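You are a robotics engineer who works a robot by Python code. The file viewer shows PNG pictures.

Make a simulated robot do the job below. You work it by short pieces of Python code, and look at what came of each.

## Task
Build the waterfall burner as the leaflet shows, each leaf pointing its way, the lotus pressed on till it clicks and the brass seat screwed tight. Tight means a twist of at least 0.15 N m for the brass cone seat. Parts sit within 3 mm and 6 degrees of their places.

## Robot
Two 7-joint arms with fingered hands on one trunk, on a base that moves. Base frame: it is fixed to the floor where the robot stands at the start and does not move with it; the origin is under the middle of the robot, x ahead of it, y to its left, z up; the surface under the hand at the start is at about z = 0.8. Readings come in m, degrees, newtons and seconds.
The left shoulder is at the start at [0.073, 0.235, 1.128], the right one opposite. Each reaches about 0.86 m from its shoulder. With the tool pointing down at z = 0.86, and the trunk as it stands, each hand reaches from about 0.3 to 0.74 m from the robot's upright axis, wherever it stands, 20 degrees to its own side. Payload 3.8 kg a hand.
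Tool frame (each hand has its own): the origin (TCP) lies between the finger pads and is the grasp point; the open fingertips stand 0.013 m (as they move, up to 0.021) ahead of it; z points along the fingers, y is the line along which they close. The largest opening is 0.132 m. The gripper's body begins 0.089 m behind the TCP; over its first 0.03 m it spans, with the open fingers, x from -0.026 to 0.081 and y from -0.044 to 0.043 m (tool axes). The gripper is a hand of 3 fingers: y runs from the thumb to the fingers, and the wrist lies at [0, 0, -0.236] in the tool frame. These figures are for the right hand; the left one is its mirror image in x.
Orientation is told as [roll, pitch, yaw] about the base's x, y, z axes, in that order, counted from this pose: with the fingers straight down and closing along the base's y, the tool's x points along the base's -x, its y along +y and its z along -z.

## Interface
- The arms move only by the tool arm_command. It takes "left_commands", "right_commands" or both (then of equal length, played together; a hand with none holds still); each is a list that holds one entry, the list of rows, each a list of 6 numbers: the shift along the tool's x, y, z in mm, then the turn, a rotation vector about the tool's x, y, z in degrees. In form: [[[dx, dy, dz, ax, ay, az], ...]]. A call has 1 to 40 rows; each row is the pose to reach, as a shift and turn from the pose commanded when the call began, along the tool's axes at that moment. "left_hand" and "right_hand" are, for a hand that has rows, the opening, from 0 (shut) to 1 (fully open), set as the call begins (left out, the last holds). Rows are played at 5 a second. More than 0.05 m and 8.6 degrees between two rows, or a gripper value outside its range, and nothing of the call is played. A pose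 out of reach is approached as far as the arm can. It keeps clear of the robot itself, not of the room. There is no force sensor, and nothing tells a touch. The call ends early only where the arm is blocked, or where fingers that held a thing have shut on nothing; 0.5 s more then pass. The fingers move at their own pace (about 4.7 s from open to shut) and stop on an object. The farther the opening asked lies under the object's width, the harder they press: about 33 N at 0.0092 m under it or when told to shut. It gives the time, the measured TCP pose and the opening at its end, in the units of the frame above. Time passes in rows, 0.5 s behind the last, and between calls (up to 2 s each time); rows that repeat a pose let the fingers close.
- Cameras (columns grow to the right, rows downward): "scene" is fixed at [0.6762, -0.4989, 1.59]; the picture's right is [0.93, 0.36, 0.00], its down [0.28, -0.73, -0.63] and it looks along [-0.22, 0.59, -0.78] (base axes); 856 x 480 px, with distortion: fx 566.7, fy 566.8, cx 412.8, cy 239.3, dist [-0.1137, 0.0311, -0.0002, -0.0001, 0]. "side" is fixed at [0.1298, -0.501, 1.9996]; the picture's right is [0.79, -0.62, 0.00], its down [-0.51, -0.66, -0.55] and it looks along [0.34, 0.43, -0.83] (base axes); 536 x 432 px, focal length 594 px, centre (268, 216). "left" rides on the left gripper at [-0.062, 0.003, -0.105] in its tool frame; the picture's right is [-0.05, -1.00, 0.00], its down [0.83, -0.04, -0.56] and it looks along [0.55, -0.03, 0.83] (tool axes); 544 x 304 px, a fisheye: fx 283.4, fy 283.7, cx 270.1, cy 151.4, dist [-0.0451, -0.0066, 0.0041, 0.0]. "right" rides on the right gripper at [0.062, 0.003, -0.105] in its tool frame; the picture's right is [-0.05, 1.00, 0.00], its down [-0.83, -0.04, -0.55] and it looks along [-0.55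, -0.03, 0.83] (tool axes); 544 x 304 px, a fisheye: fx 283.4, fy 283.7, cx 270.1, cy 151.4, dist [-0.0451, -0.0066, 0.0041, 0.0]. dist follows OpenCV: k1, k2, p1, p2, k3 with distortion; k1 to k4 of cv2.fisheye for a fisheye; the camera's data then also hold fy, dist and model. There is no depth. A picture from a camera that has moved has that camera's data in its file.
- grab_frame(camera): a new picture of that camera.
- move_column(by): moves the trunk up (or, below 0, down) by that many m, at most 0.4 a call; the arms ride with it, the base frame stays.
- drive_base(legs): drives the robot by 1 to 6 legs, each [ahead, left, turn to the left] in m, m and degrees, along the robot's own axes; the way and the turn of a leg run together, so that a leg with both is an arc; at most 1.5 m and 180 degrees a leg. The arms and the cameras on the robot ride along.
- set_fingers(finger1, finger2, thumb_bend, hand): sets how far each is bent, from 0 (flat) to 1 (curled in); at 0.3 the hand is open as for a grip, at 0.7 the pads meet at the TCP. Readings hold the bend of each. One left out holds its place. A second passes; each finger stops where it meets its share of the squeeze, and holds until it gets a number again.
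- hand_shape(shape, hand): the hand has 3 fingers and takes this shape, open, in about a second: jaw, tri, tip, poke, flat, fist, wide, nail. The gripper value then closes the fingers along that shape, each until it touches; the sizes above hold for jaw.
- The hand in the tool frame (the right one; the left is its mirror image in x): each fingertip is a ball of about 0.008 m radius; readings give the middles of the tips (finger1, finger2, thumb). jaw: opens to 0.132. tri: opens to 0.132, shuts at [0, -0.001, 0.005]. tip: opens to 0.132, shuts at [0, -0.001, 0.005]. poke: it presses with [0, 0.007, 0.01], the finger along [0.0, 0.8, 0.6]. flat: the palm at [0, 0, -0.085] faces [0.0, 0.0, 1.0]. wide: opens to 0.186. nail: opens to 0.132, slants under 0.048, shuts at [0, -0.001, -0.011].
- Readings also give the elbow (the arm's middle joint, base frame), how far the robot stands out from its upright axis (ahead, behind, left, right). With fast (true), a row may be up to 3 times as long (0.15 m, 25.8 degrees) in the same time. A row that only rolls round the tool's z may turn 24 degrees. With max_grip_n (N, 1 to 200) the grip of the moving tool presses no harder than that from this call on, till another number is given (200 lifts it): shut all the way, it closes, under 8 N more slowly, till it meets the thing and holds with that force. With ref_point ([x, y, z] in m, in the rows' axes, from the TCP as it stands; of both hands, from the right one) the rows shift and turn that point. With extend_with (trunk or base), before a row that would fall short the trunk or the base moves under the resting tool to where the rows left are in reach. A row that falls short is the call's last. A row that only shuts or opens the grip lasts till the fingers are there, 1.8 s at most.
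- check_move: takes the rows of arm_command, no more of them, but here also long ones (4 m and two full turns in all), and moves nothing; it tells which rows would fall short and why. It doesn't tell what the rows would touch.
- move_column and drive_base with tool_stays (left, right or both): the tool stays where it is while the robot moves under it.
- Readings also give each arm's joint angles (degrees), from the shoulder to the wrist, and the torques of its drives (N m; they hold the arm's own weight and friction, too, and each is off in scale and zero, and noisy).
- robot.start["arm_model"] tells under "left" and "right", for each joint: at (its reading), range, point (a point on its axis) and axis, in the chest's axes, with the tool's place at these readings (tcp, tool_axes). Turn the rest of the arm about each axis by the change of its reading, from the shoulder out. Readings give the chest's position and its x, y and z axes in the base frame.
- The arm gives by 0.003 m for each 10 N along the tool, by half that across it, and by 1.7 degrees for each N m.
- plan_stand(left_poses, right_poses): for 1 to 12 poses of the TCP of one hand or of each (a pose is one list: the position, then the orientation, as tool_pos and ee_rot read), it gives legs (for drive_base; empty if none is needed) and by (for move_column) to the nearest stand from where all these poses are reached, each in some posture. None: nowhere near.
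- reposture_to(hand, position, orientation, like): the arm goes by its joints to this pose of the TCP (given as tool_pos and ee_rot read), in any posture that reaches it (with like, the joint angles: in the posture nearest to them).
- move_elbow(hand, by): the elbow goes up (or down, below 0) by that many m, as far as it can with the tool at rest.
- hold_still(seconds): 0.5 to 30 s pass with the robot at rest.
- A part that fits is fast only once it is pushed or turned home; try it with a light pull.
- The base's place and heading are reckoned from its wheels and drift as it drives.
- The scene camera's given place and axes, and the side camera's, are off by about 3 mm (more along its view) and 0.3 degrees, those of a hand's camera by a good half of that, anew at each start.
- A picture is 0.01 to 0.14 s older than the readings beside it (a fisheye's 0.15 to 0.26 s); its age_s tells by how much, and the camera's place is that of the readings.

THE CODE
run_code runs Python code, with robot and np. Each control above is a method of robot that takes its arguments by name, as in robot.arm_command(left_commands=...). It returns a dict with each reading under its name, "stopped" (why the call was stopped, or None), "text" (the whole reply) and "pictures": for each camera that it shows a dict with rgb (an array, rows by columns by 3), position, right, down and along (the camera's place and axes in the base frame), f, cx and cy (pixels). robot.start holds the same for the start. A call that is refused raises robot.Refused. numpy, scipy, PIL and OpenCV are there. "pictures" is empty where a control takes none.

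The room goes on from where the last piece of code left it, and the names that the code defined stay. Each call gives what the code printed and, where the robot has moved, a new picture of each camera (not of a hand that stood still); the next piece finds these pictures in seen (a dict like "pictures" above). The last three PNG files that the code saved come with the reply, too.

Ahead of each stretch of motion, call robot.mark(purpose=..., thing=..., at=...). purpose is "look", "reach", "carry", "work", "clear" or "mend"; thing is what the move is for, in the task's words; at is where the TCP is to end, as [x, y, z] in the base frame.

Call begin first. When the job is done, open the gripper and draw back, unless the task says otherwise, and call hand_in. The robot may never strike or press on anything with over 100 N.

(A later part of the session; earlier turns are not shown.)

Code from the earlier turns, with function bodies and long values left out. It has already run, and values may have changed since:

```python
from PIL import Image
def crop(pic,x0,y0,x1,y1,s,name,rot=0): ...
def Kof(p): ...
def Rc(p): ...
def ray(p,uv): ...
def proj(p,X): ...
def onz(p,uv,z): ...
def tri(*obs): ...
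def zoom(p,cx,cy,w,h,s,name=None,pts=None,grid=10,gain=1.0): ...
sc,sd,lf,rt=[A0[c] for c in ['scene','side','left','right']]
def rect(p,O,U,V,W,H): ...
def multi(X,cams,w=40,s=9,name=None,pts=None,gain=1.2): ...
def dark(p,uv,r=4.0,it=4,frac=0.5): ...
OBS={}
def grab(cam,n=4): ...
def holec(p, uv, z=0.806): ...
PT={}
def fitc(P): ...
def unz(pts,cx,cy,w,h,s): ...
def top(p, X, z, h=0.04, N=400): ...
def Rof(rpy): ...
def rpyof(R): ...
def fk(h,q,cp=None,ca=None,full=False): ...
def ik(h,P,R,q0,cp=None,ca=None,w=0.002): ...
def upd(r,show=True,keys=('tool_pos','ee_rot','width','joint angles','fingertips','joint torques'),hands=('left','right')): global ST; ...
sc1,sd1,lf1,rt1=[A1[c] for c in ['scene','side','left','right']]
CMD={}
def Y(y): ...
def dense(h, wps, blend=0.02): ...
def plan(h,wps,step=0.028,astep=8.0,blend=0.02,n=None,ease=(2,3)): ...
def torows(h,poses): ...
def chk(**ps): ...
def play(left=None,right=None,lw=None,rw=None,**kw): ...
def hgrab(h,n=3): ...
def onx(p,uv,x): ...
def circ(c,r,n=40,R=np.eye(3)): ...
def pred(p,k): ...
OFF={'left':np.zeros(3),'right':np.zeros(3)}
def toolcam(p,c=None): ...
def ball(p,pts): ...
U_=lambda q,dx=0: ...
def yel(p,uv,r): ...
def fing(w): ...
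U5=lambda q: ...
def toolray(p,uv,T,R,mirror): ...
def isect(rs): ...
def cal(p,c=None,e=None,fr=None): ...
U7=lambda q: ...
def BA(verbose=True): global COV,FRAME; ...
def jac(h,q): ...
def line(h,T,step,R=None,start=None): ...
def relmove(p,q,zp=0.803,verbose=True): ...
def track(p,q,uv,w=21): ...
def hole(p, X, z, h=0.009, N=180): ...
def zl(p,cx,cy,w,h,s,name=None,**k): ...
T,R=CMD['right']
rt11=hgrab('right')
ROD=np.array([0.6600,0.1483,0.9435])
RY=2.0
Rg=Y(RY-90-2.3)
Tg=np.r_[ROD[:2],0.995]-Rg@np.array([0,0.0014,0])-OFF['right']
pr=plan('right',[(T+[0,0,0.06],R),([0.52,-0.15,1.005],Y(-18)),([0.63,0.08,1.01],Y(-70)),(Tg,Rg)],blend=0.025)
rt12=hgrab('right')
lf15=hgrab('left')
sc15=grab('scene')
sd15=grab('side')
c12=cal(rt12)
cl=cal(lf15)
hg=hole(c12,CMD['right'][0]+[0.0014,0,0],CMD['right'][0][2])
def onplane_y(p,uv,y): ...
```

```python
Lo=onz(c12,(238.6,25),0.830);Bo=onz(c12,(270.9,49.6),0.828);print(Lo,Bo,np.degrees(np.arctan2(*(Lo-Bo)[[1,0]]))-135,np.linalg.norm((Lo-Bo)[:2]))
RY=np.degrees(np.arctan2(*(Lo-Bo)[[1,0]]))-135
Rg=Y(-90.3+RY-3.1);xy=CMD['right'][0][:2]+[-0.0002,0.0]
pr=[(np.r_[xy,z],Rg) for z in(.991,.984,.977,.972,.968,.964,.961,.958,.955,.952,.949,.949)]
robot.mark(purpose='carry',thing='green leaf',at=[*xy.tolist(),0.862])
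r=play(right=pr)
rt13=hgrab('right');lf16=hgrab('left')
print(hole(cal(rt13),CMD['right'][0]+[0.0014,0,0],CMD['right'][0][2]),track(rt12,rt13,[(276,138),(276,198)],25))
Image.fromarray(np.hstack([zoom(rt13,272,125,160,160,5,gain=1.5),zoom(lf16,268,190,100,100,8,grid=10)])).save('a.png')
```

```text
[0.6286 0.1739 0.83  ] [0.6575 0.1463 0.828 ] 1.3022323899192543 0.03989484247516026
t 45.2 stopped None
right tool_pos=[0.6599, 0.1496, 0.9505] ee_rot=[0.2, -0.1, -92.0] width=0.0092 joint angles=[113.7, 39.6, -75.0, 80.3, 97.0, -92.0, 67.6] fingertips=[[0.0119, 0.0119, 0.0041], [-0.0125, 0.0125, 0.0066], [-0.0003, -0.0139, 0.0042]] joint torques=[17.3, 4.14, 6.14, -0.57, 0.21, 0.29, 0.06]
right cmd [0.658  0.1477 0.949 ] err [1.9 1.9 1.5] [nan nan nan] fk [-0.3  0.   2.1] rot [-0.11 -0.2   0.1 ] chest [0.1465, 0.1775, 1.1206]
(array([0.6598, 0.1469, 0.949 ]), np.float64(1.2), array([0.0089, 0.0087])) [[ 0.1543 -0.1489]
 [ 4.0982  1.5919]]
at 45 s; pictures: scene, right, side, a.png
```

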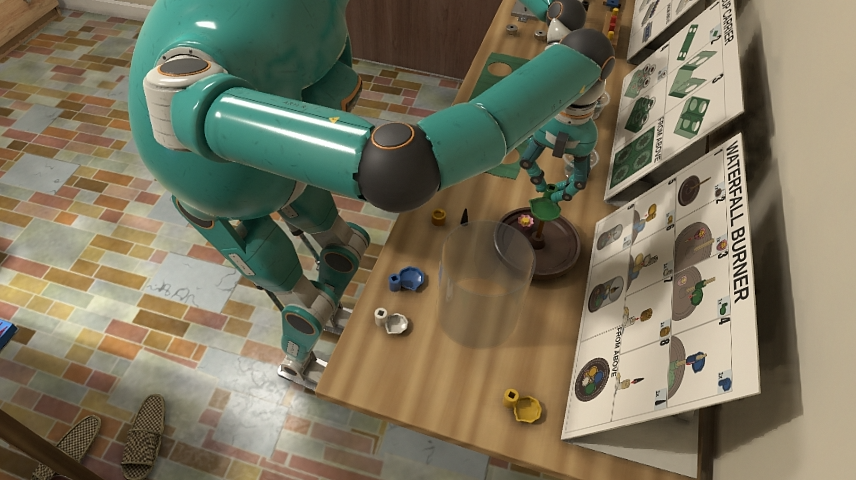

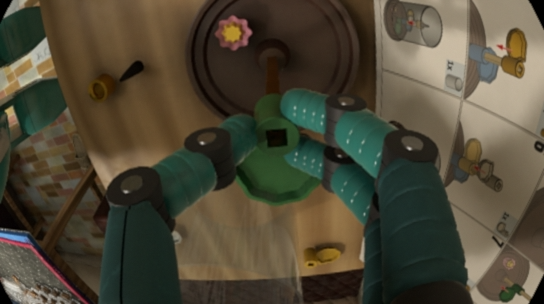

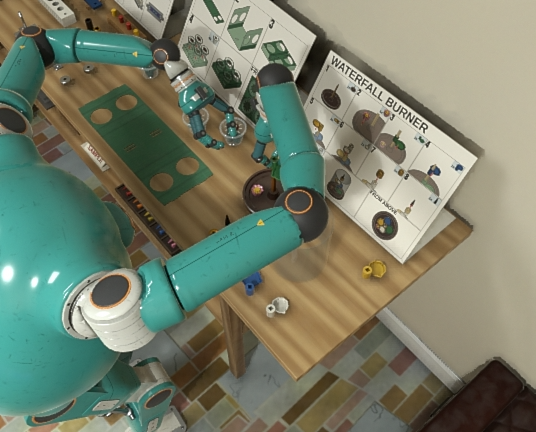

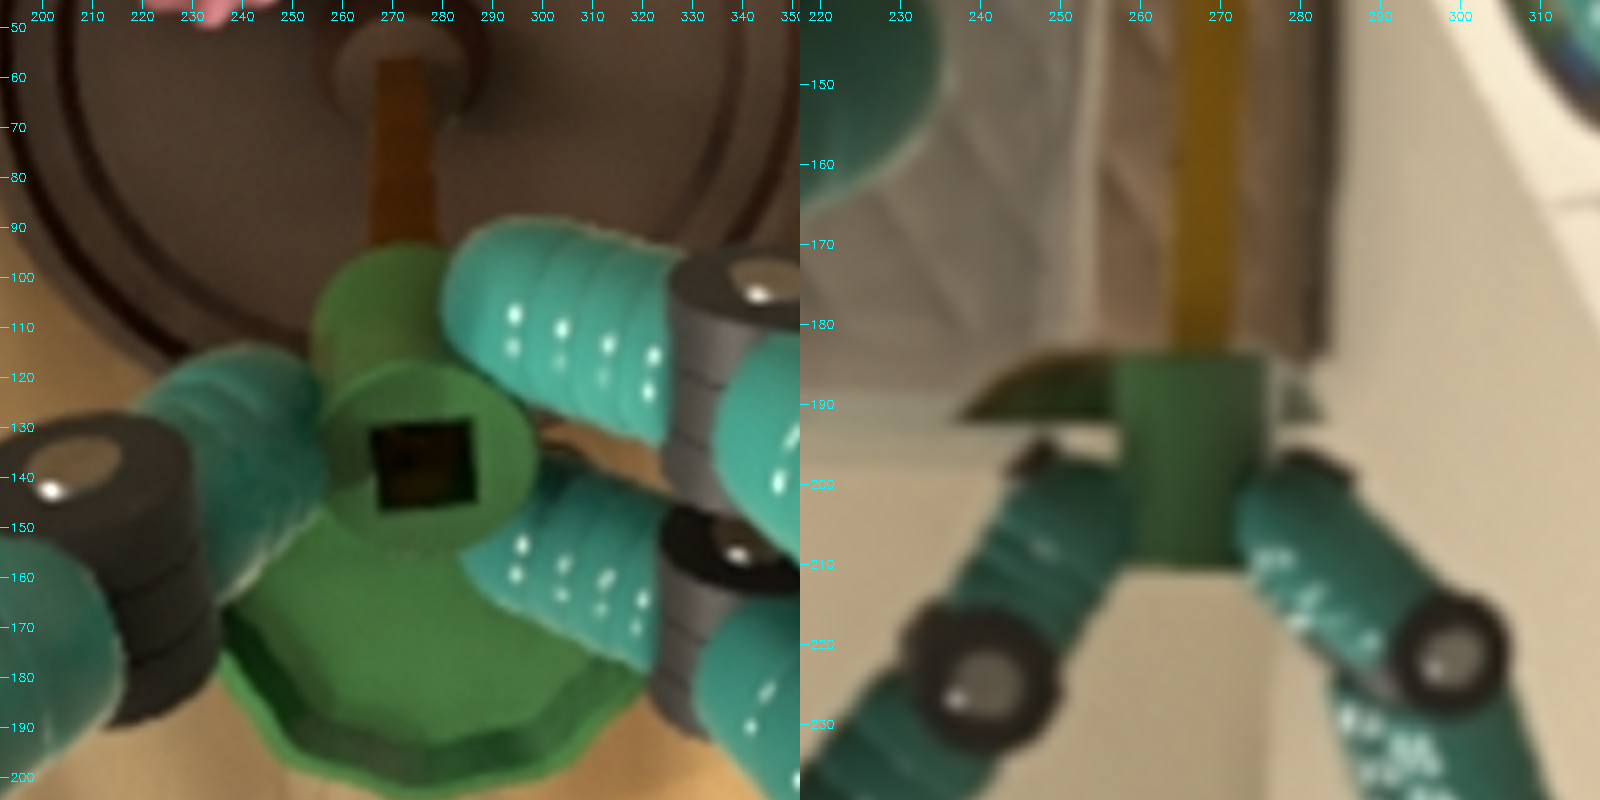

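```python
pr=plan('right',[(np.r_[xy,0.8605],Rg)],step=0.009);pr.append(pr[-1])
r=play(right=pr)
rt14=hgrab('right');lf17=hgrab('left');sc17=grab('scene');sd17=grab('side')
Image.fromarray(np.hstack([zoom(rt14,272,152,200,300,3,gain=1.5,grid=20),zoom(lf17,268,145,130,150,6,grid=10,gain=1.3)])).save('a.png')
multi(ROD-[0,0,0.04],[cal(sc17),cal(sd17)],100,8,'b.png',gain=1.5)
```

```text
t 48.1 stopped None
right tool_pos=[0.6581, 0.1477, 0.8614] ee_rot=[0.2, -0.1, -92.1] width=0.01 joint angles=[106.7, 37.6, -79.1, 81.1, 91.2, -84.2, 68.4] fingertips=[[0.0119, 0.0119, 0.0041], [-0.0121, 0.0121, 0.0049], [-0.0003, -0.0139, 0.0042]] joint torques=[17.65, 2.4, 6.24, 0.53, 0.33, 0.77, 0.06]
right cmd [0.658  0.1477 0.8605] err [ 0.1 -0.   0.9] [nan nan nan] fk [-0.3  0.2  3.5] rot [-0.11 -0.2  -0.  ] chest [0.1472, 0.1772, 1.1182]
at 48 s; pictures: scene, right, side, a.png, b.png
```

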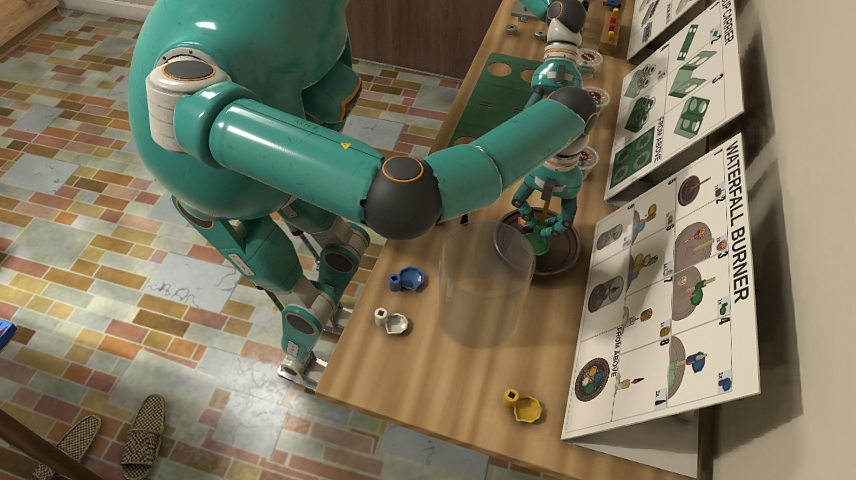

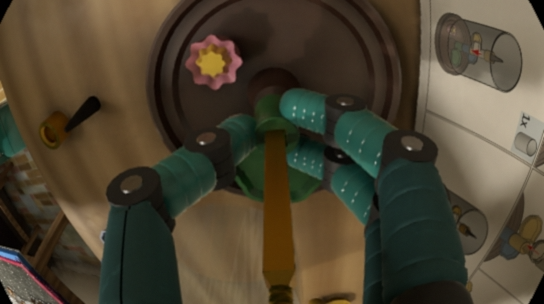

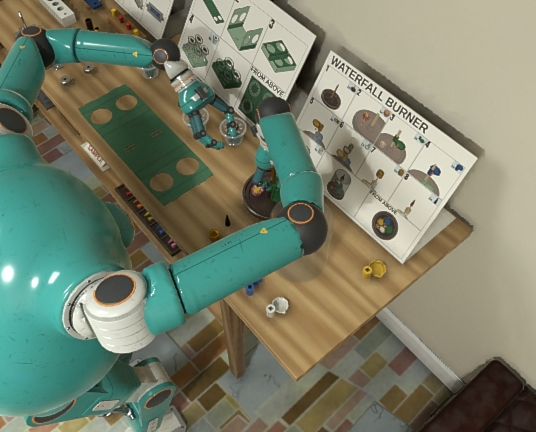

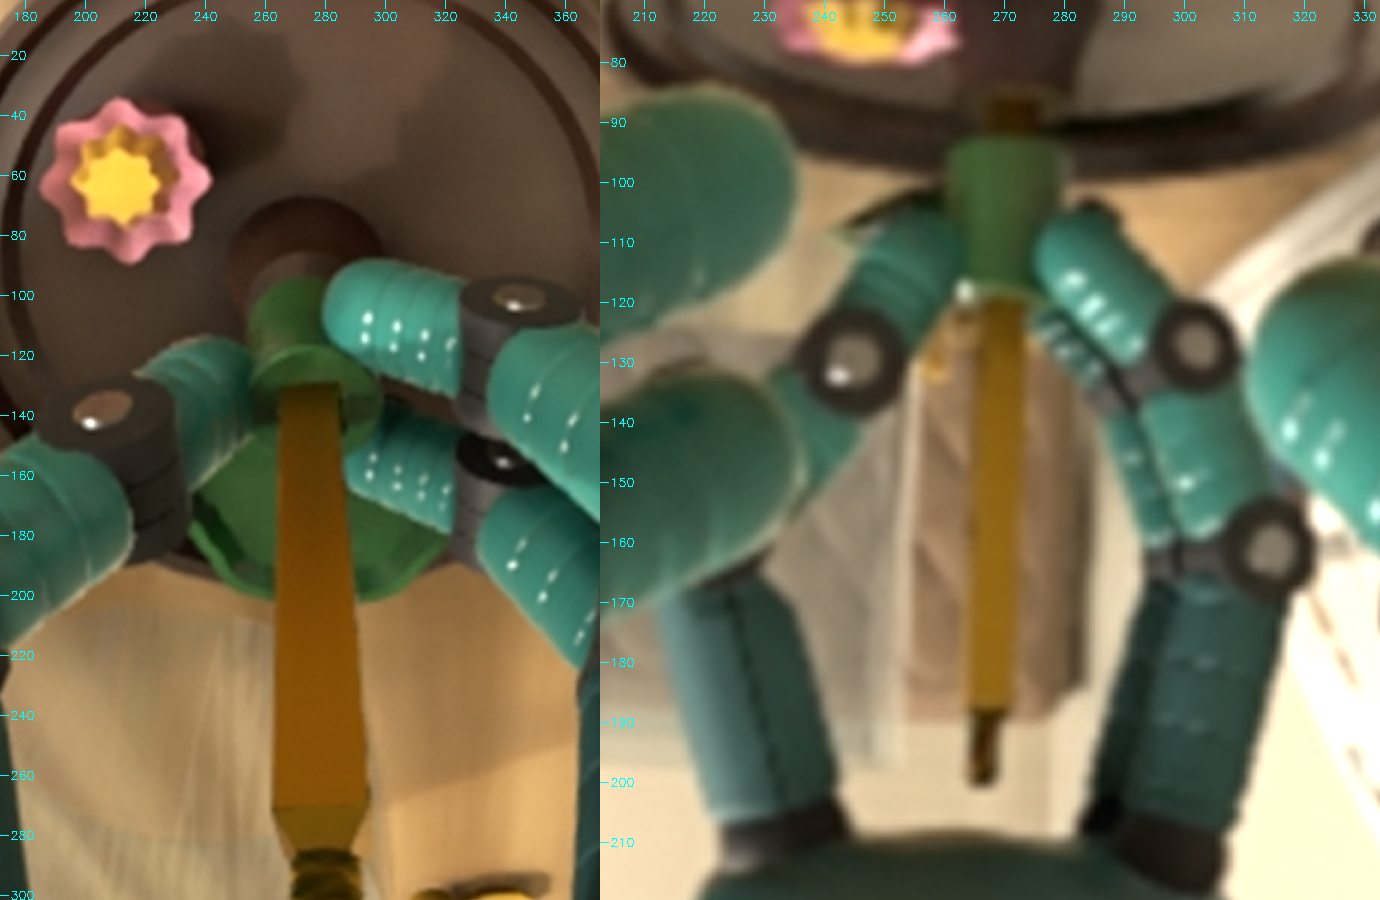

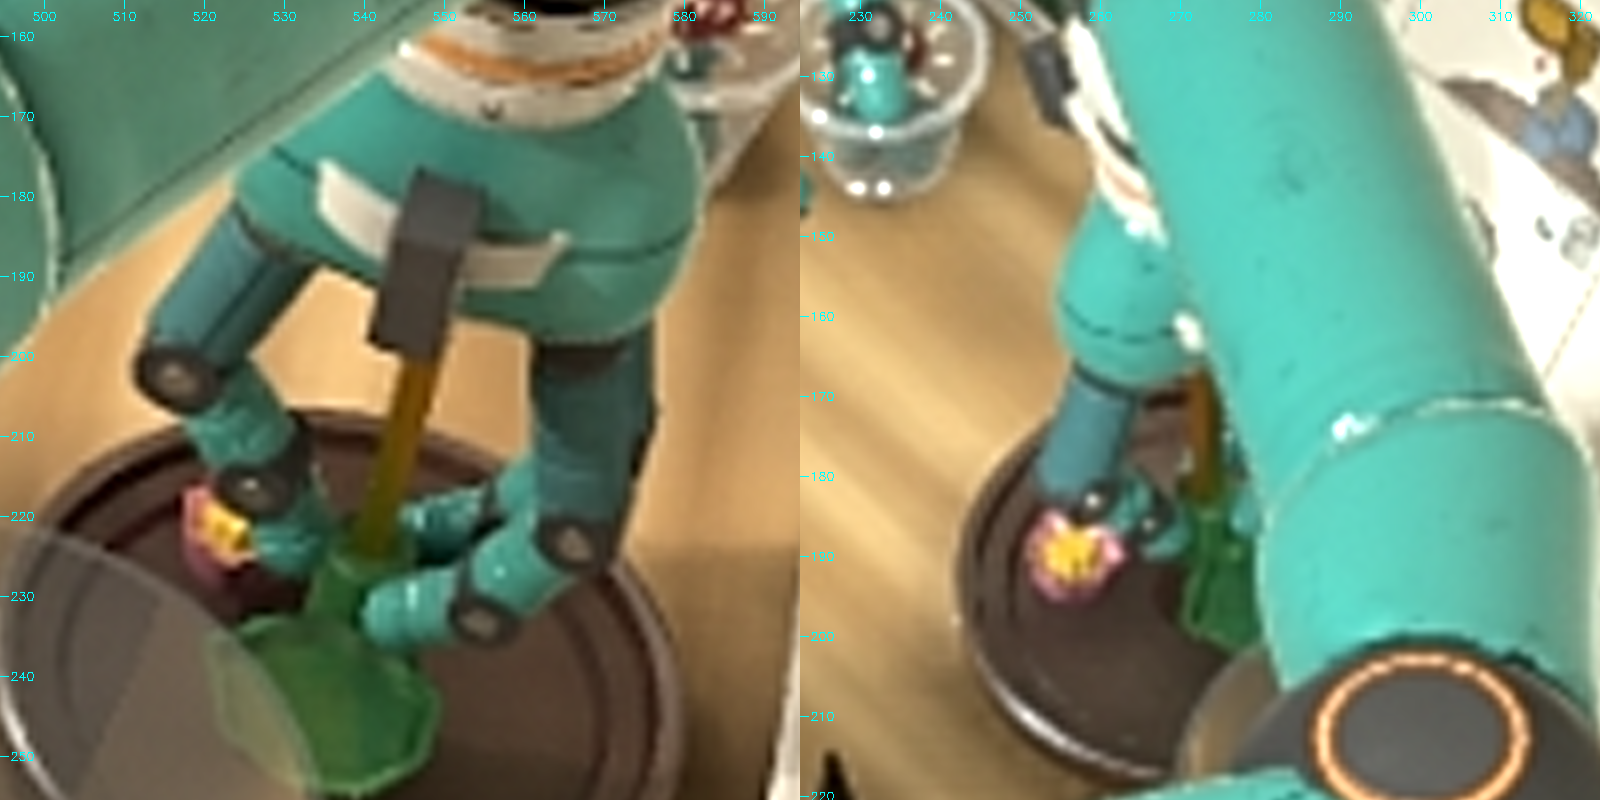

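```python
r=play(right=[(np.r_[xy,z],Rg) for z in(.858,.856)])
robot.mark(purpose='clear',thing='green leaf',at=[*xy.tolist(),0.97])
r=play(right=[(np.r_[xy,.856],Rg)],rw=0.031/0.132)
lf18=hgrab('left');zoom(lf18,268,105,100,80,10,'a.png',grid=10,gain=1.6)
def pickpose(k,yaw):
    R=Y(yaw);return np.r_[PT[k][:2]-OFF['right'][:2],0.8252]-R@np.array([0,0.0016,0]),R
Tb,Rb=pickpose('blue',47.5)
pr=plan('right',[(np.r_[xy,0.975],Rg),([0.58,0.125,0.99],Y(-40)),([0.48,0.04,0.965],Y(25)),(Tb+[0,0,0.075],Rb),(Tb+[0,0,0.03],Rb)],blend=0.016);pr.append(pr[-1])
chk(right=pr);print(np.array([np.r_[p,rpyof(R_)[2]] for p,R_ in pr]))
```

```text
t 48.9 stopped None
right tool_pos=[0.6583, 0.1477, 0.857] ee_rot=[0.3, -0.1, -92.1] width=0.01 joint angles=[106.3, 37.5, -79.2, 81.1, 90.8, -83.9, 68.5] fingertips=[[0.0119, 0.0119, 0.0041], [-0.0121, 0.0121, 0.0049], [-0.0003, -0.0139, 0.0042]] joint torques=[16.66, 1.53, 6.64, 0.76, 0.46, 0.64, 0.05]
right cmd [0.658  0.1477 0.856 ] err [ 0.3 -0.   1. ] [nan nan nan] fk [-0.3 -0.1  3.9] rot [-0.11 -0.3  -0.  ] chest [0.1472, 0.1772, 1.1182]
t 50.1 stopped None
right tool_pos=[0.6588, 0.1484, 0.8564] ee_rot=[0.2, 0.0, -92.0] width=0.0314 joint angles=[106.3, 37.4, -79.2, 81.1, 90.8, -83.9, 68.4] fingertips=[[0.0114, 0.0241, 0.0047], [-0.0121, 0.0243, 0.0051], [0.0006, -0.024, 0.004]] joint torques=[16.69, 4.06, 6.02, -0.15, 0.11, -0.01, -0.05]
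right cmd [0.658  0.1477 0.856 ] err [0.8 0.7 0.4] [nan nan nan] fk [-0.8  0.7  3.7] rot [-0.01 -0.2   0.1 ] chest [0.1472, 0.1775, 1.1182]
{'right': 27} every row is in reach
right fingertips at the last pose, as now bent (base frame): [[0.436, -0.015, 0.851], [0.452, 0.003, 0.851], [0.479, -0.038, 0.852]]
[[  0.658    0.1477   0.8653 -92.0978]
 [  0.658    0.1477   0.884  -92.0978]
 [  0.658    0.1477   0.9119 -92.0978]
 [  0.658    0.1477   0.9399 -92.0978]
 [  0.6576   0.1476   0.9679 -91.8087]
 [  0.6466   0.1444   0.9772 -84.4388]
 [  0.6346   0.1409   0.9795 -76.4472]
 [  0.6226   0.1374   0.9818 -68.4555]
 [  0.6107   0.1339   0.9841 -60.4639]
 [  0.5987   0.1304   0.9864 -52.4723]
 [  0.5867   0.1269   0.9887 -44.4806]
 [  0.5746   0.1204   0.9886 -36.489 ]
 [  0.5623   0.11     0.9856 -28.4973]
 [  0.55     0.0995   0.9825 -20.5057]
 [  0.5377   0.0891   0.9794 -12.514 ]
 [  0.5254   0.0786   0.9764  -4.5224]
 [  0.5131   0.0682   0.9733   3.4692]
 [  0.5008   0.0577   0.9702  11.4609]
 [  0.4885   0.0472   0.9671  19.4525]
 [  0.478    0.0331   0.9578  27.406 ]
 [  0.4722   0.0139   0.9383  34.2877]
 [  0.4664  -0.0052   0.9186  41.0938]
 [  0.4614  -0.0217   0.897   46.9874]
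 [  0.461   -0.0232   0.8762  47.4992]
 [  0.461   -0.0232   0.8622  47.5   ]
 [  0.461   -0.0232   0.8552  47.5   ]
 [  0.461   -0.0232   0.8552  47.5   ]]
at 50 s; pictures: scene, right, side, a.png
```

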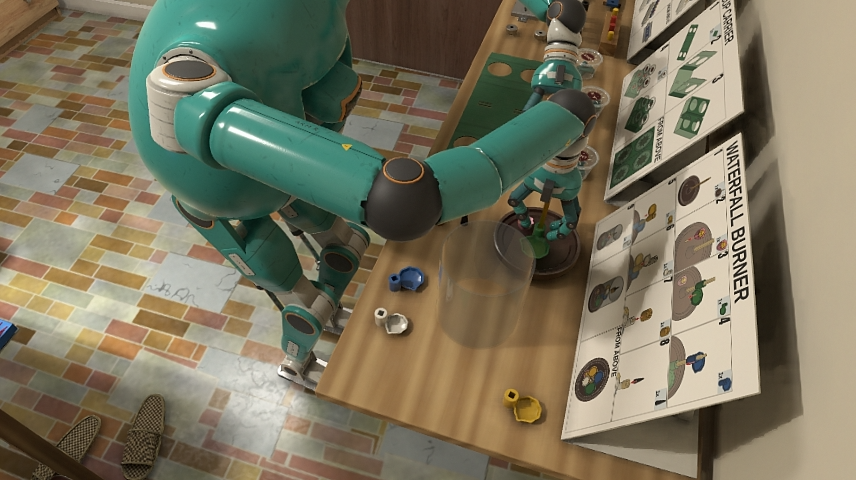

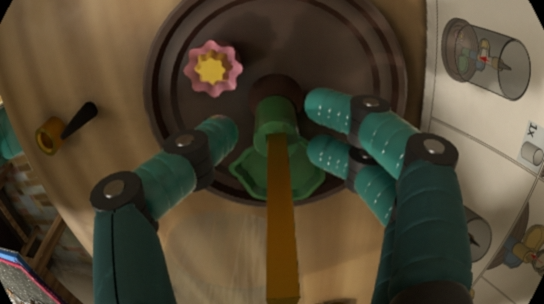

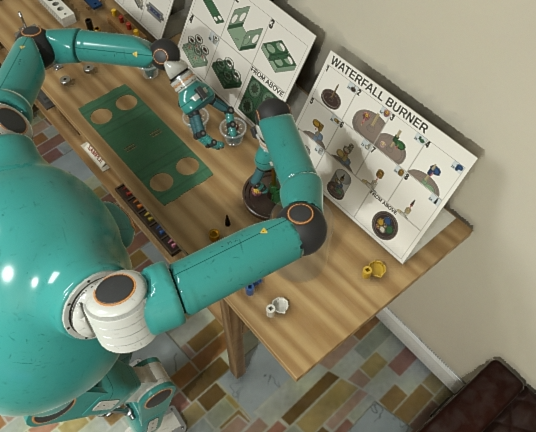

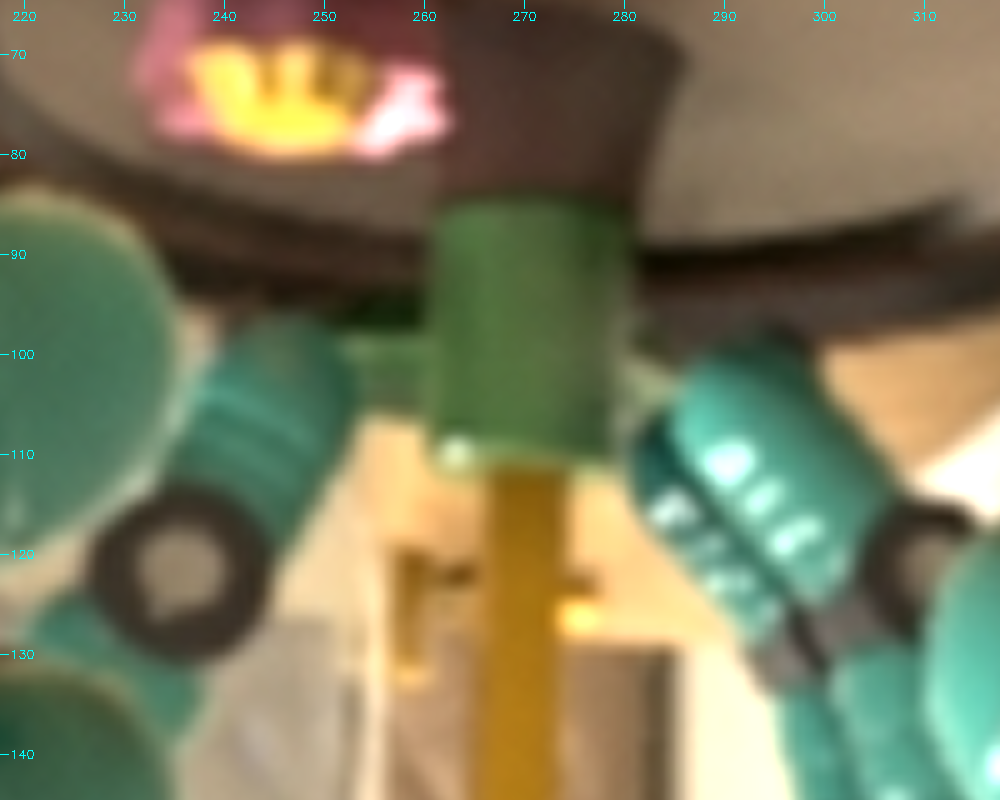

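```python
robot.mark(purpose='reach',thing='blue leaf',at=Tb.tolist())
r=play(right=pr)
def look_leaf(k):
    p=hgrab('right');h_=hole(cal(p),PT[k],0.8252);print(k,h_,PT[k]-OFF['right']);zoom(p,272,130,200,160,5,'a.png',gain=1.6,grid=10);return h_
hb=look_leaf('blue')
```

```text
t 55.8 stopped None
right tool_pos=[0.4598, -0.02, 0.8552] ee_rot=[0.1, -0.3, 47.3] width=0.0315 joint angles=[84.7, 76.5, -66.2, 138.8, 84.7, -84.2, -54.9] fingertips=[[0.0114, 0.0241, 0.0047], [-0.0121, 0.0243, 0.0051], [0.0006, -0.024, 0.004]] joint torques=[10.61, 5.1, 4.66, 0.95, 0.3, -0.03, 0.09]
right cmd [ 0.461  -0.0232  0.8552] err [-1.2  3.2 -0. ] [nan nan nan] fk [-1.7  0.7 -1.1] rot [ 0.29 -0.13 -0.2 ] chest [0.1448, 0.1779, 1.1207]
blue (array([ 0.4613, -0.0223,  0.8252]), np.float64(48.3), array([0.0088, 0.0083])) [ 0.4598 -0.0221  0.8255]
at 56 s; pictures: scene, right, side, a.png
```

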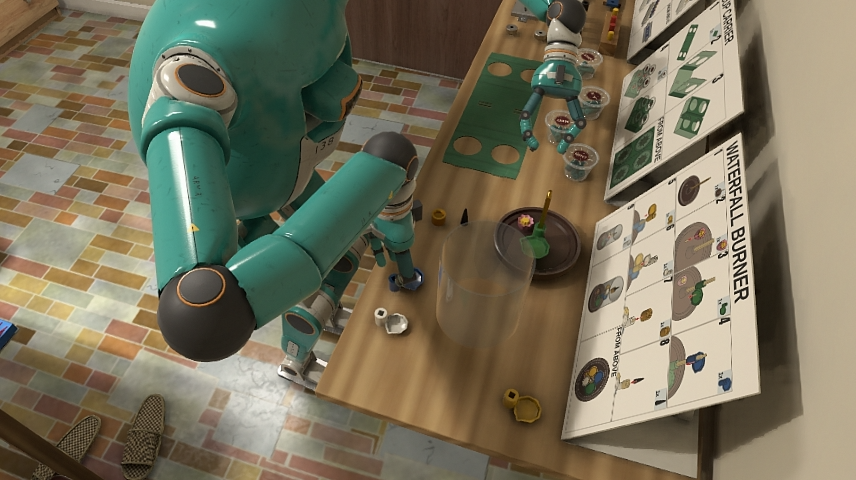

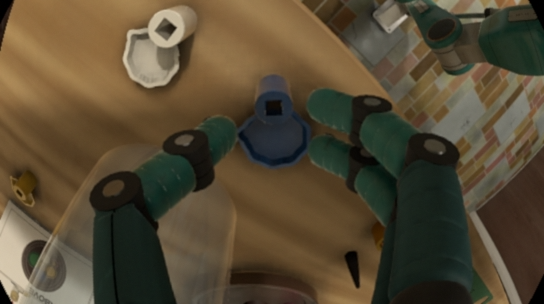

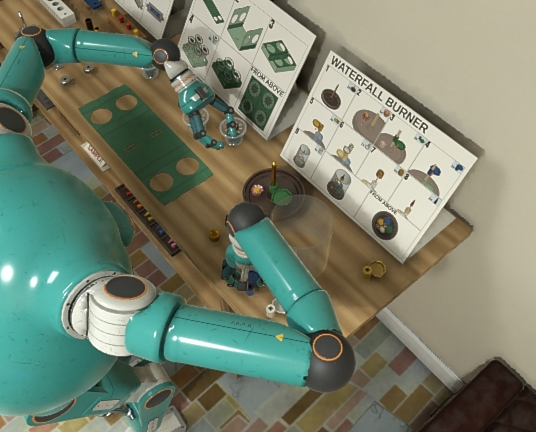

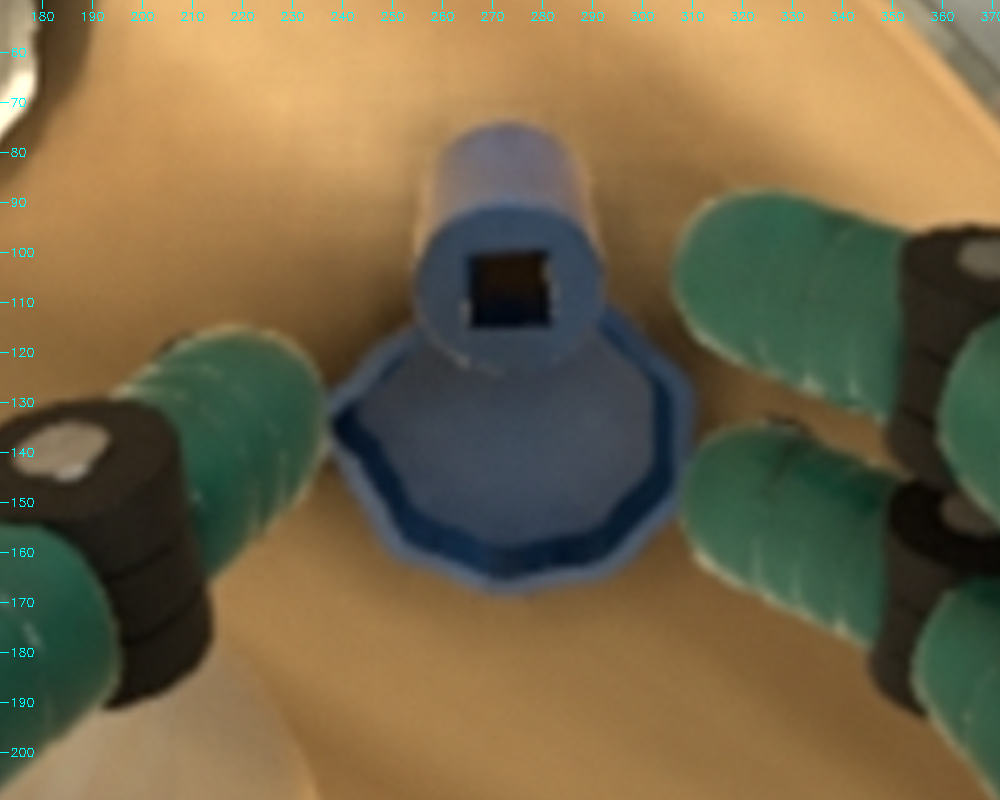

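```python
def inhand(p):
    T,R=p['tcp'],p['R'];q=toolcam(p);q=dict(q)
    F=np.diag([-1.,1,-1])  # upright frame: x = leaf direction, y = tool y
    q['position']=F@q['position']
    for k in('right','down','along'): q[k]=F@q[k]
    X,a,s=hole(q,np.array([0,0.0016,0]),0.0);a=(a+45)%90-45
    print('in hand',np.round(X*1000,2),'turn',round(a,1),s);return X,a
def take_leaf(k,h_,yaw):
    R=Y(yaw);T=np.r_[h_[0][:2],0.8252]-R@np.array([0,0.0016,0])
    pr=plan('right',[(T,R)],step=0.012);pr.append(pr[-1]);play(right=pr)
    p=hgrab('right');X,a=inhand(p)
    if np.hypot(X[0],X[1]-0.0016)>0.002: print('not centred');return None
    play(right=[(T,R)],rw=0.0,max_grip_n=14)
    q=hgrab('right');Image.fromarray(np.hstack([zoom(x,272,140,160,160,5,gain=1.6) for x in(p,q)])).save('a.png')
    return inhand(q)
g=take_leaf('blue',hb,48.0)
RODR=np.array([0.6596,0.1472])  # rod axis in the right hand's commanded frame
def overrod(g,leafdir,z=0.988):
    R=Y(leafdir+RY-g[1]);return np.r_[RODR,z]-R@np.diag([-1.,1,-1])@g[0],R
T,R=CMD['right'];Tg,Rg=overrod(g,0)
pr=plan('right',[(T+[0,0,0.06],R),([0.475,0.04,0.985],Y(40)),([0.60,0.125,1.003],Y(12)),(Tg,Rg)],blend=0.025);pr.append(pr[-1])
chk(right=pr);print(np.array([np.r_[p,rpyof(R_)[2]] for p,R_ in pr]))
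```

```text
t 57.5 stopped None
right tool_pos=[0.4616, -0.0212, 0.8252] ee_rot=[0.2, -0.2, 47.7] width=0.0315 joint angles=[81.3, 74.6, -68.5, 137.4, 79.4, -82.5, -55.5] fingertips=[[0.0114, 0.0241, 0.0047], [-0.0121, 0.0243, 0.0051], [0.0006, -0.024, 0.004]] joint torques=[9.76, 5.33, 4.88, 1.82, 0.13, 0.01, -0.08]
right cmd [ 0.4625 -0.0233  0.8252] err [-0.9  2.1  0. ] [nan nan nan] fk [-2.4  1.3 -0.6] rot [ 0.28  0.01 -0.3 ] chest [0.1448, 0.1779, 1.1207]
in hand [-0.96  1.18  0.  ] turn -1.0 [0.0087 0.0083]
t 59.4 stopped None
right tool_pos=[0.4614, -0.0214, 0.8252] ee_rot=[0.2, -0.2, 47.7] width=0.0141 joint angles=[81.3, 74.7, -68.5, 137.4, 79.4, -82.5, -55.5] fingertips=[[0.012, 0.0131, 0.005], [-0.012, 0.0114, 0.0051], [0.0002, -0.0155, 0.0027]] joint torques=[10.26, 5.09, 4.41, 1.54, 0.21, -0.09, 0.01]
right cmd [ 0.4625 -0.0233  0.8252] err [-1.1  1.9  0. ] [nan nan nan] fk [-2.2  0.7 -0.5] rot [ 0.28  0.01 -0.3 ] chest [0.1448, 0.1779, 1.1207]
in hand [-0.93  0.68  0.  ] turn 4.2 [0.0086 0.0085]
{'right': 18} every row is in reach
right fingertips at the last pose, as now bent (base frame): [[0.65, 0.161, 0.984], [0.674, 0.158, 0.984], [0.66, 0.132, 0.986]]
[[ 0.4625 -0.0233  0.8342 48.    ]
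 [ 0.4625 -0.0233  0.8522 47.9989]
 [ 0.4627 -0.0219  0.8791 47.8192]
 [ 0.4648 -0.0115  0.9037 46.4995]
 [ 0.4676  0.0028  0.9264 44.6942]
 [ 0.4705  0.0172  0.9491 42.8775]
 [ 0.4738  0.0318  0.9716 40.9626]
 [ 0.4876  0.0482  0.9862 37.2102]
 [ 0.5095  0.0635  0.99   32.2651]
 [ 0.5317  0.0786  0.9932 27.3005]
 [ 0.5539  0.0936  0.9964 22.3358]
 [ 0.576   0.1087  0.9995 17.3687]
 [ 0.5988  0.123   1.0014 12.1823]
 [ 0.6233  0.1333  0.9972  6.2499]
 [ 0.6419  0.1399  0.9926  1.6771]
 [ 0.6543  0.1443  0.9895 -1.373 ]
 [ 0.6605  0.1465  0.988  -2.8978]
 [ 0.6605  0.1465  0.988  -2.8978]]
at 59 s; pictures: scene, right, side, a.png
```

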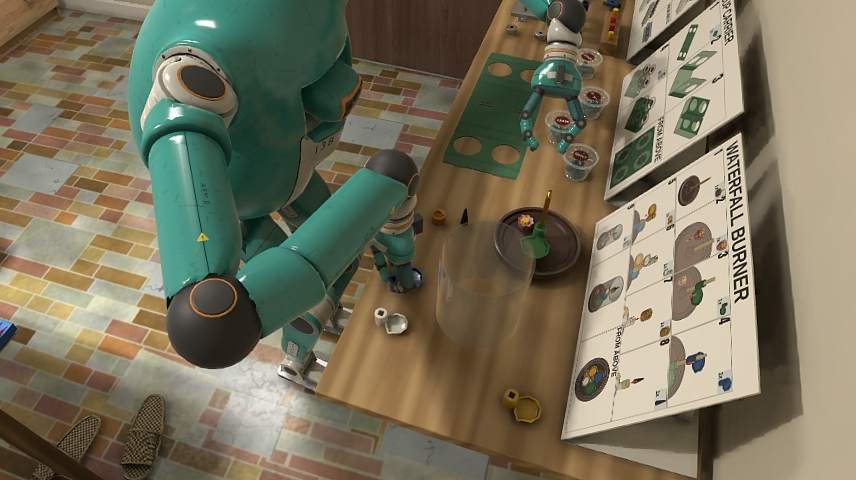

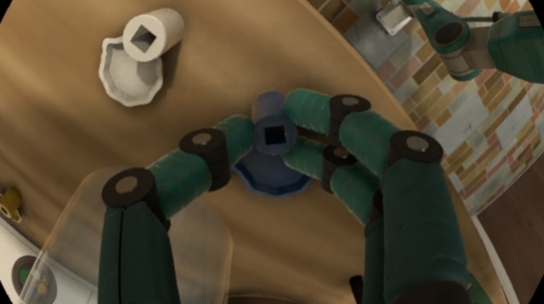

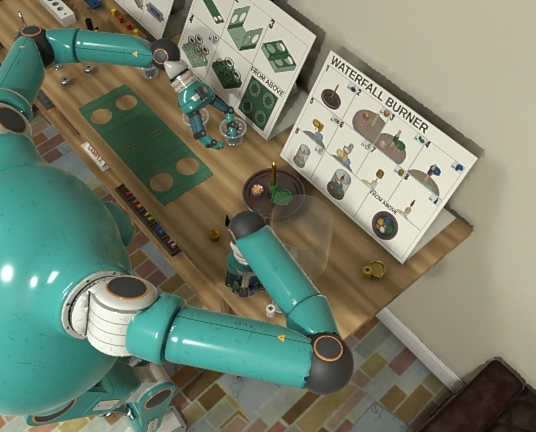

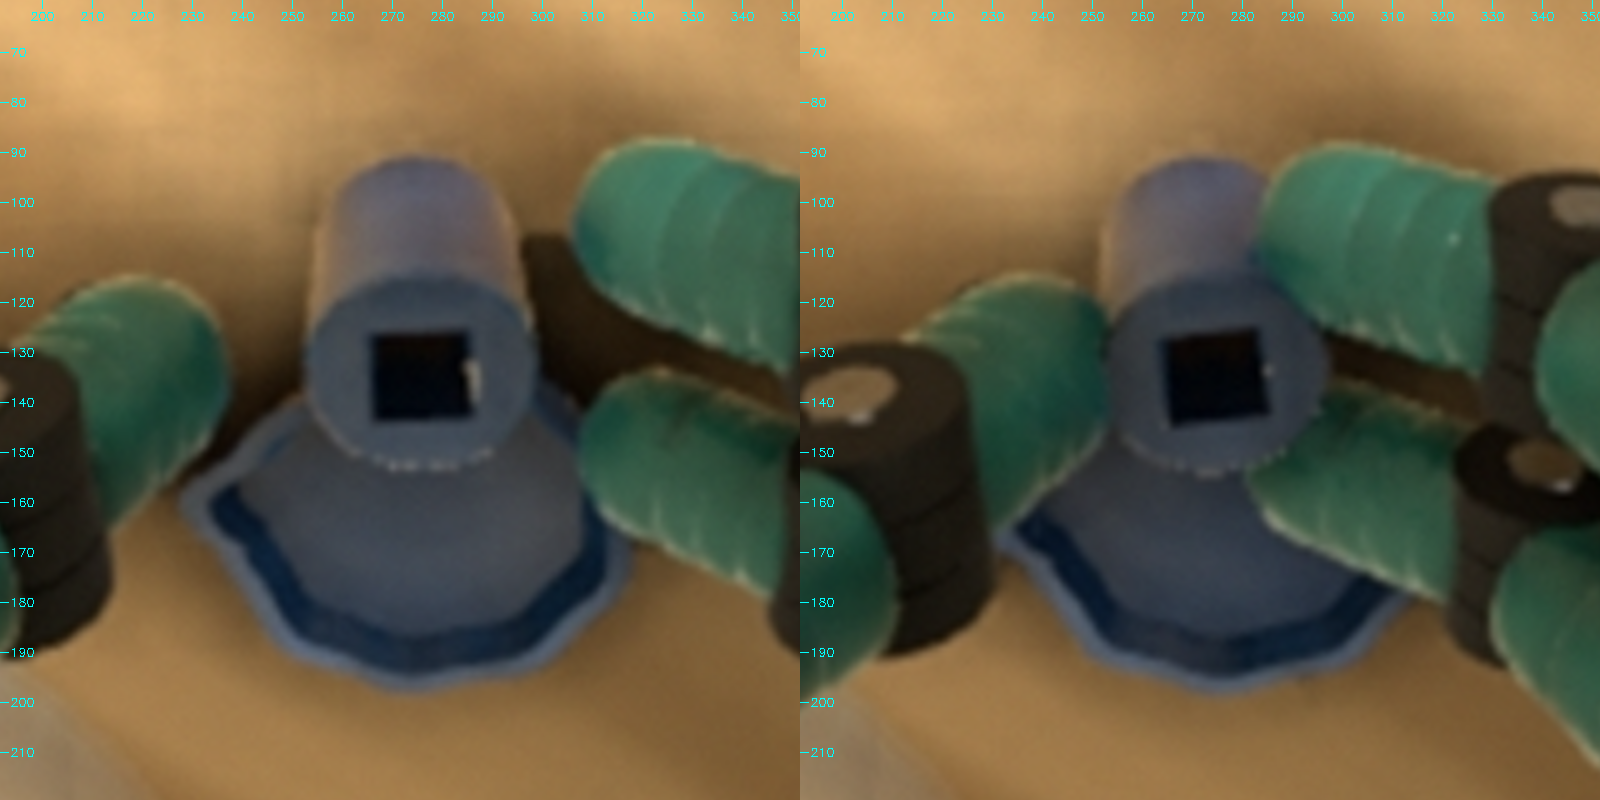

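```python
robot.mark(purpose='carry',thing='blue leaf',at=Tg.tolist())
r=play(right=[(T+[0,0,0.0003],R),(T+[0,0,0.002],R)]+pr)
def look_rod():
    global rtN,lfN,scN,sdN
    rtN=hgrab('right');lfN=hgrab('left');scN=grab('scene');sdN=grab('side')
    zoom(rtN,272,115,180,200,5,'a.png',gain=1.6,grid=10)
    Image.fromarray(np.hstack([zoom(lfN,268,215,80,80,8,grid=10),multi(ROD+[0,0,0.02],[cal(scN),cal(sdN)],64,10)])).save('b.png')
    return inhand(rtN)
g=look_rod()
```

```text
t 63.6 stopped None
right tool_pos=[0.662, 0.149, 0.9891] ee_rot=[0.2, -0.1, -2.8] width=0.013 joint angles=[114.1, 39.0, -68.7, 77.8, 96.0, -98.2, -22.7] fingertips=[[0.0123, 0.0123, 0.0047], [-0.0121, 0.0107, 0.0036], [0.0002, -0.0155, 0.0027]] joint torques=[17.52, 3.36, 6.16, -0.23, 0.06, 0.17, -0.02]
right cmd [0.6605 0.1465 0.988 ] err [1.5 2.5 1.1] [nan nan nan] fk [0.6 0.5 0.8] rot [ 0.19 -0.11  0.1 ] chest [0.1465, 0.1779, 1.1206]
in hand [-1.11  0.52  0.  ] turn 5.1 [0.0085 0.0088]
at 64 s; pictures: scene, right, side, a.png, b.png
```

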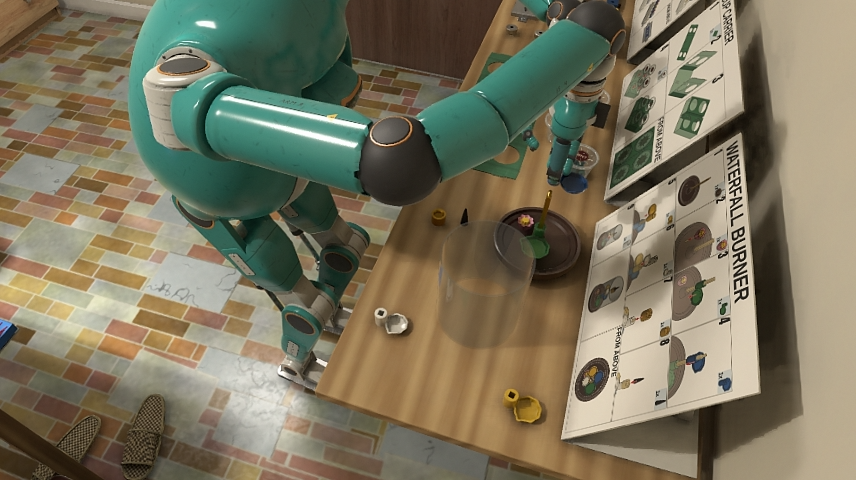

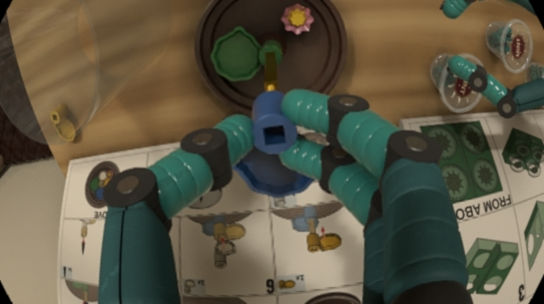

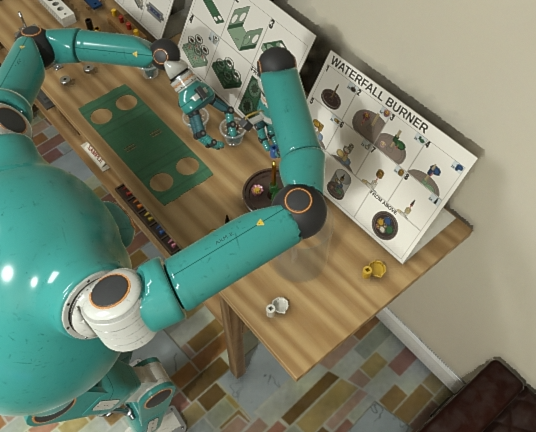

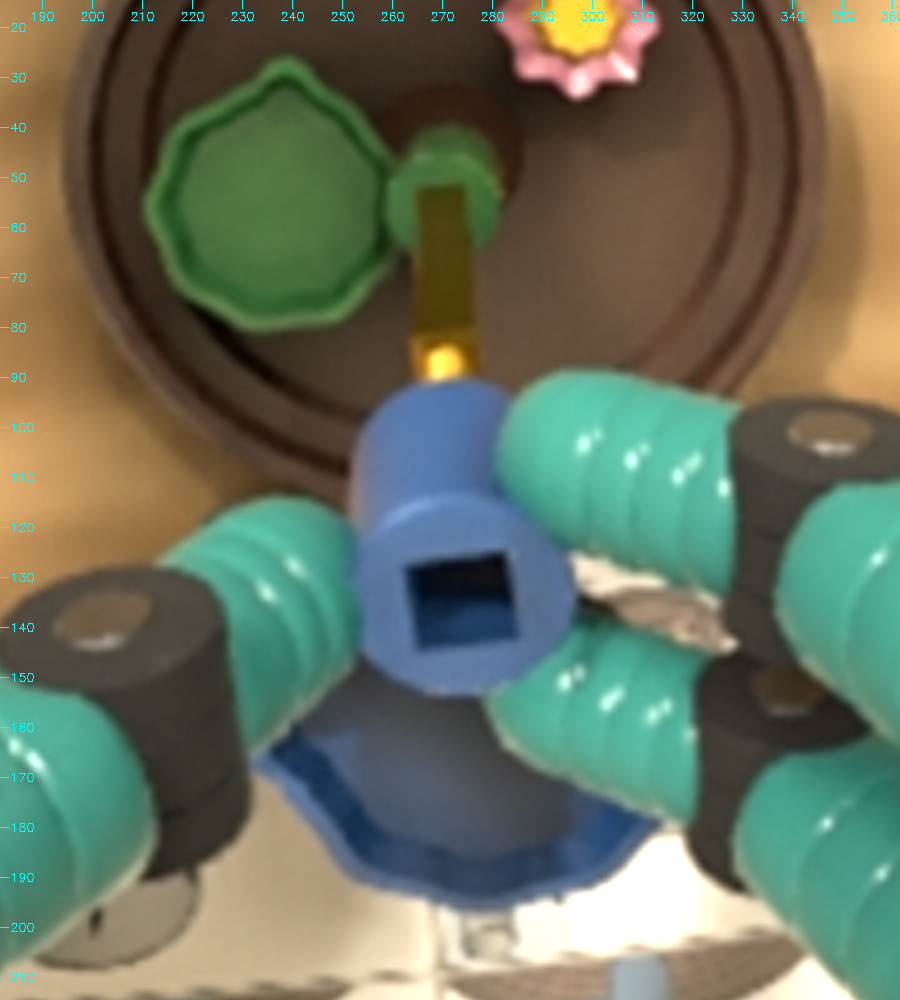

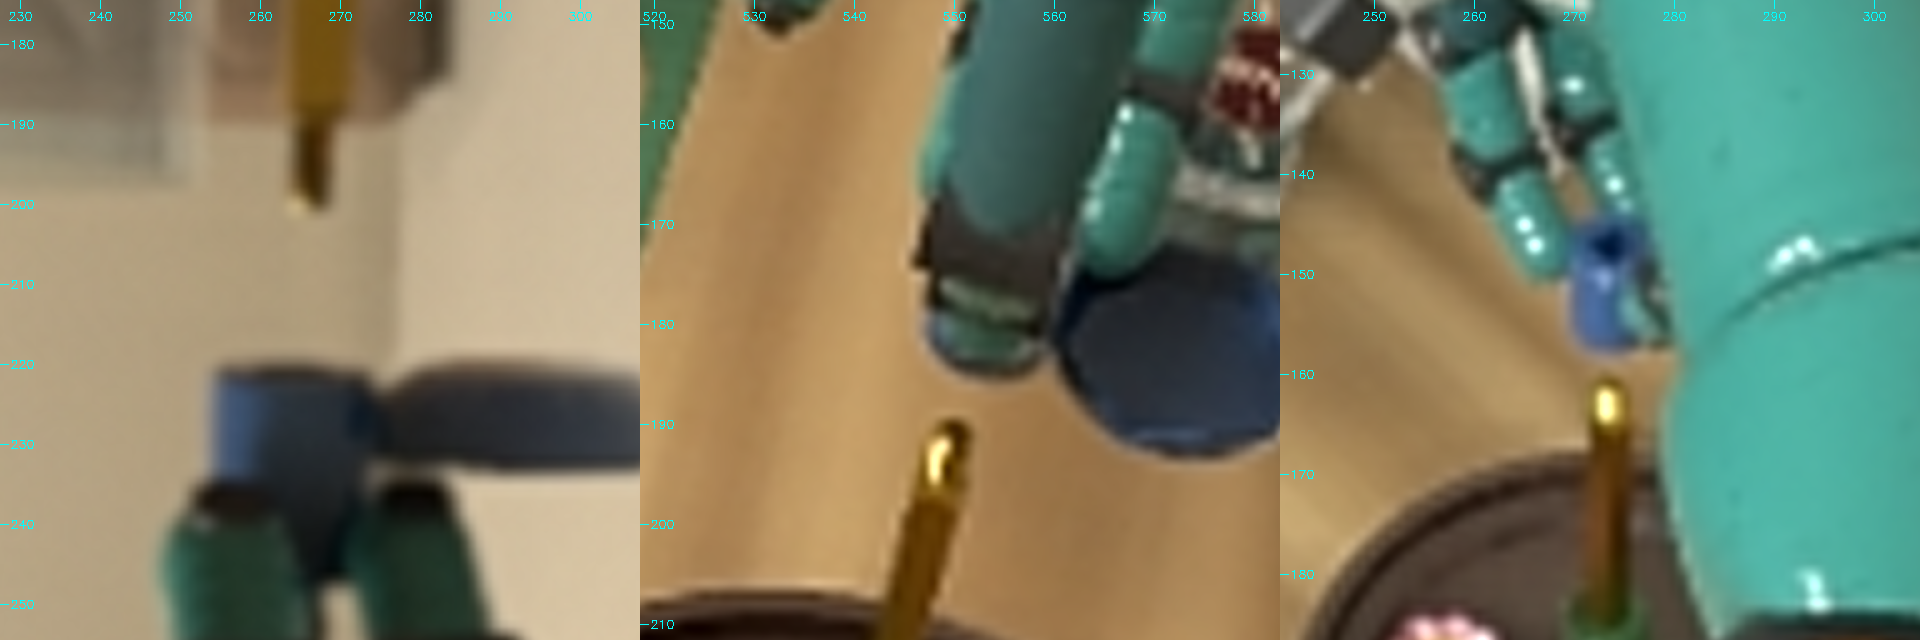

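```python
def align(g,sh,hubL,tipL=(266.1,200.7)):
    T,R=CMD['right'];c=cal(rtN);cl=cal(lfN);F=np.diag([-1.,1,-1])
    hub=T+R@F@g[0];E=onz(c,sh,0.9275);rod=E.mean(0)+R@F@[0.004,0,0]
    dR=(rod-hub)[:2];dL=(onplane_y(cl,tipL,.148)-onplane_y(cl,hubL,.148))[0]
    f=(R@F)[:2,0];s=(R@F)[:2,1];v=np.array([0.659,0.148])-cl['position'][:2];n=np.array([1,-v[0]/v[1]])
    A=np.array([f/.8,s/.25,n/.35]);b=np.array([f@dR/.8,s@dR/.25,dL/.35]);d=np.linalg.lstsq(A,b,rcond=None)[0]
    print('hub',hub,'rod',rod,'dR',dR*1000,'dL',dL*1000,'d',d*1000,'edge',np.degrees(np.arctan2(*(E[1]-E[0])[[1,0]])));return d
d=align(g,[(264,80.7),(277,80.2)],(264.3,221.5))
Lo=onz(cal(rtN),(297,17.5),0.830);Bo=onz(cal(rtN),(270.1,55.6),0.8515);print(Lo,Bo,np.degrees(np.arctan2(*(Lo-Bo)[[1,0]]))-135)
def insert(d,Rg,zs):
    global xy
    xy=CMD['right'][0][:2]+d;z0=CMD['right'][0][2]
    pr=[(np.r_[xy,z],Rg) for z in(.984,.978,.972,.968,.964,.961,.958,.955,.952,.949)+zs if z<z0-0.002]
    r=play(right=pr);p=hgrab('right');l=hgrab('left')
    print(track(rtN,p,[(276,136)],31))
    Image.fromarray(np.hstack([zoom(p,272,125,160,160,5,gain=1.5),zoom(l,268,175,100,100,8,grid=10)])).save('a.png')
if np.linalg.norm(d)<0.002:
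    Rg=Y(RY-g[1]);insert(d,Rg,(.946,.946))
```

```text
hub [0.6594 0.147  0.988 ] rod [0.6607 0.1467 0.9275] dR [ 1.2807 -0.3098] dL 0.9291124489356761 d [ 1.0375 -0.3035] edge 86.59976478148306
[0.6308 0.1744 0.83  ] [0.6605 0.1467 0.8515] 1.9952702557417297
t 66.2 stopped None
right tool_pos=[0.6615, 0.1483, 0.9469] ee_rot=[0.3, -0.1, -3.7] width=0.013 joint angles=[110.2, 38.5, -69.8, 79.5, 93.1, -94.9, -21.1] fingertips=[[0.0123, 0.0123, 0.0047], [-0.0121, 0.0107, 0.0036], [0.0002, -0.0155, 0.0027]] joint torques=[16.77, 3.77, 6.17, -0.55, -0.04, 0.35, -0.07]
right cmd [0.6615 0.1462 0.946 ] err [-0.   2.1  0.9] [nan nan nan] fk [-0.2  1.5  1.7] rot [ 0.29 -0.12  0.1 ] chest [0.1463, 0.1777, 1.1206]
[[-0.015   0.1296]]
at 66 s; pictures: scene, right, side, a.png
```

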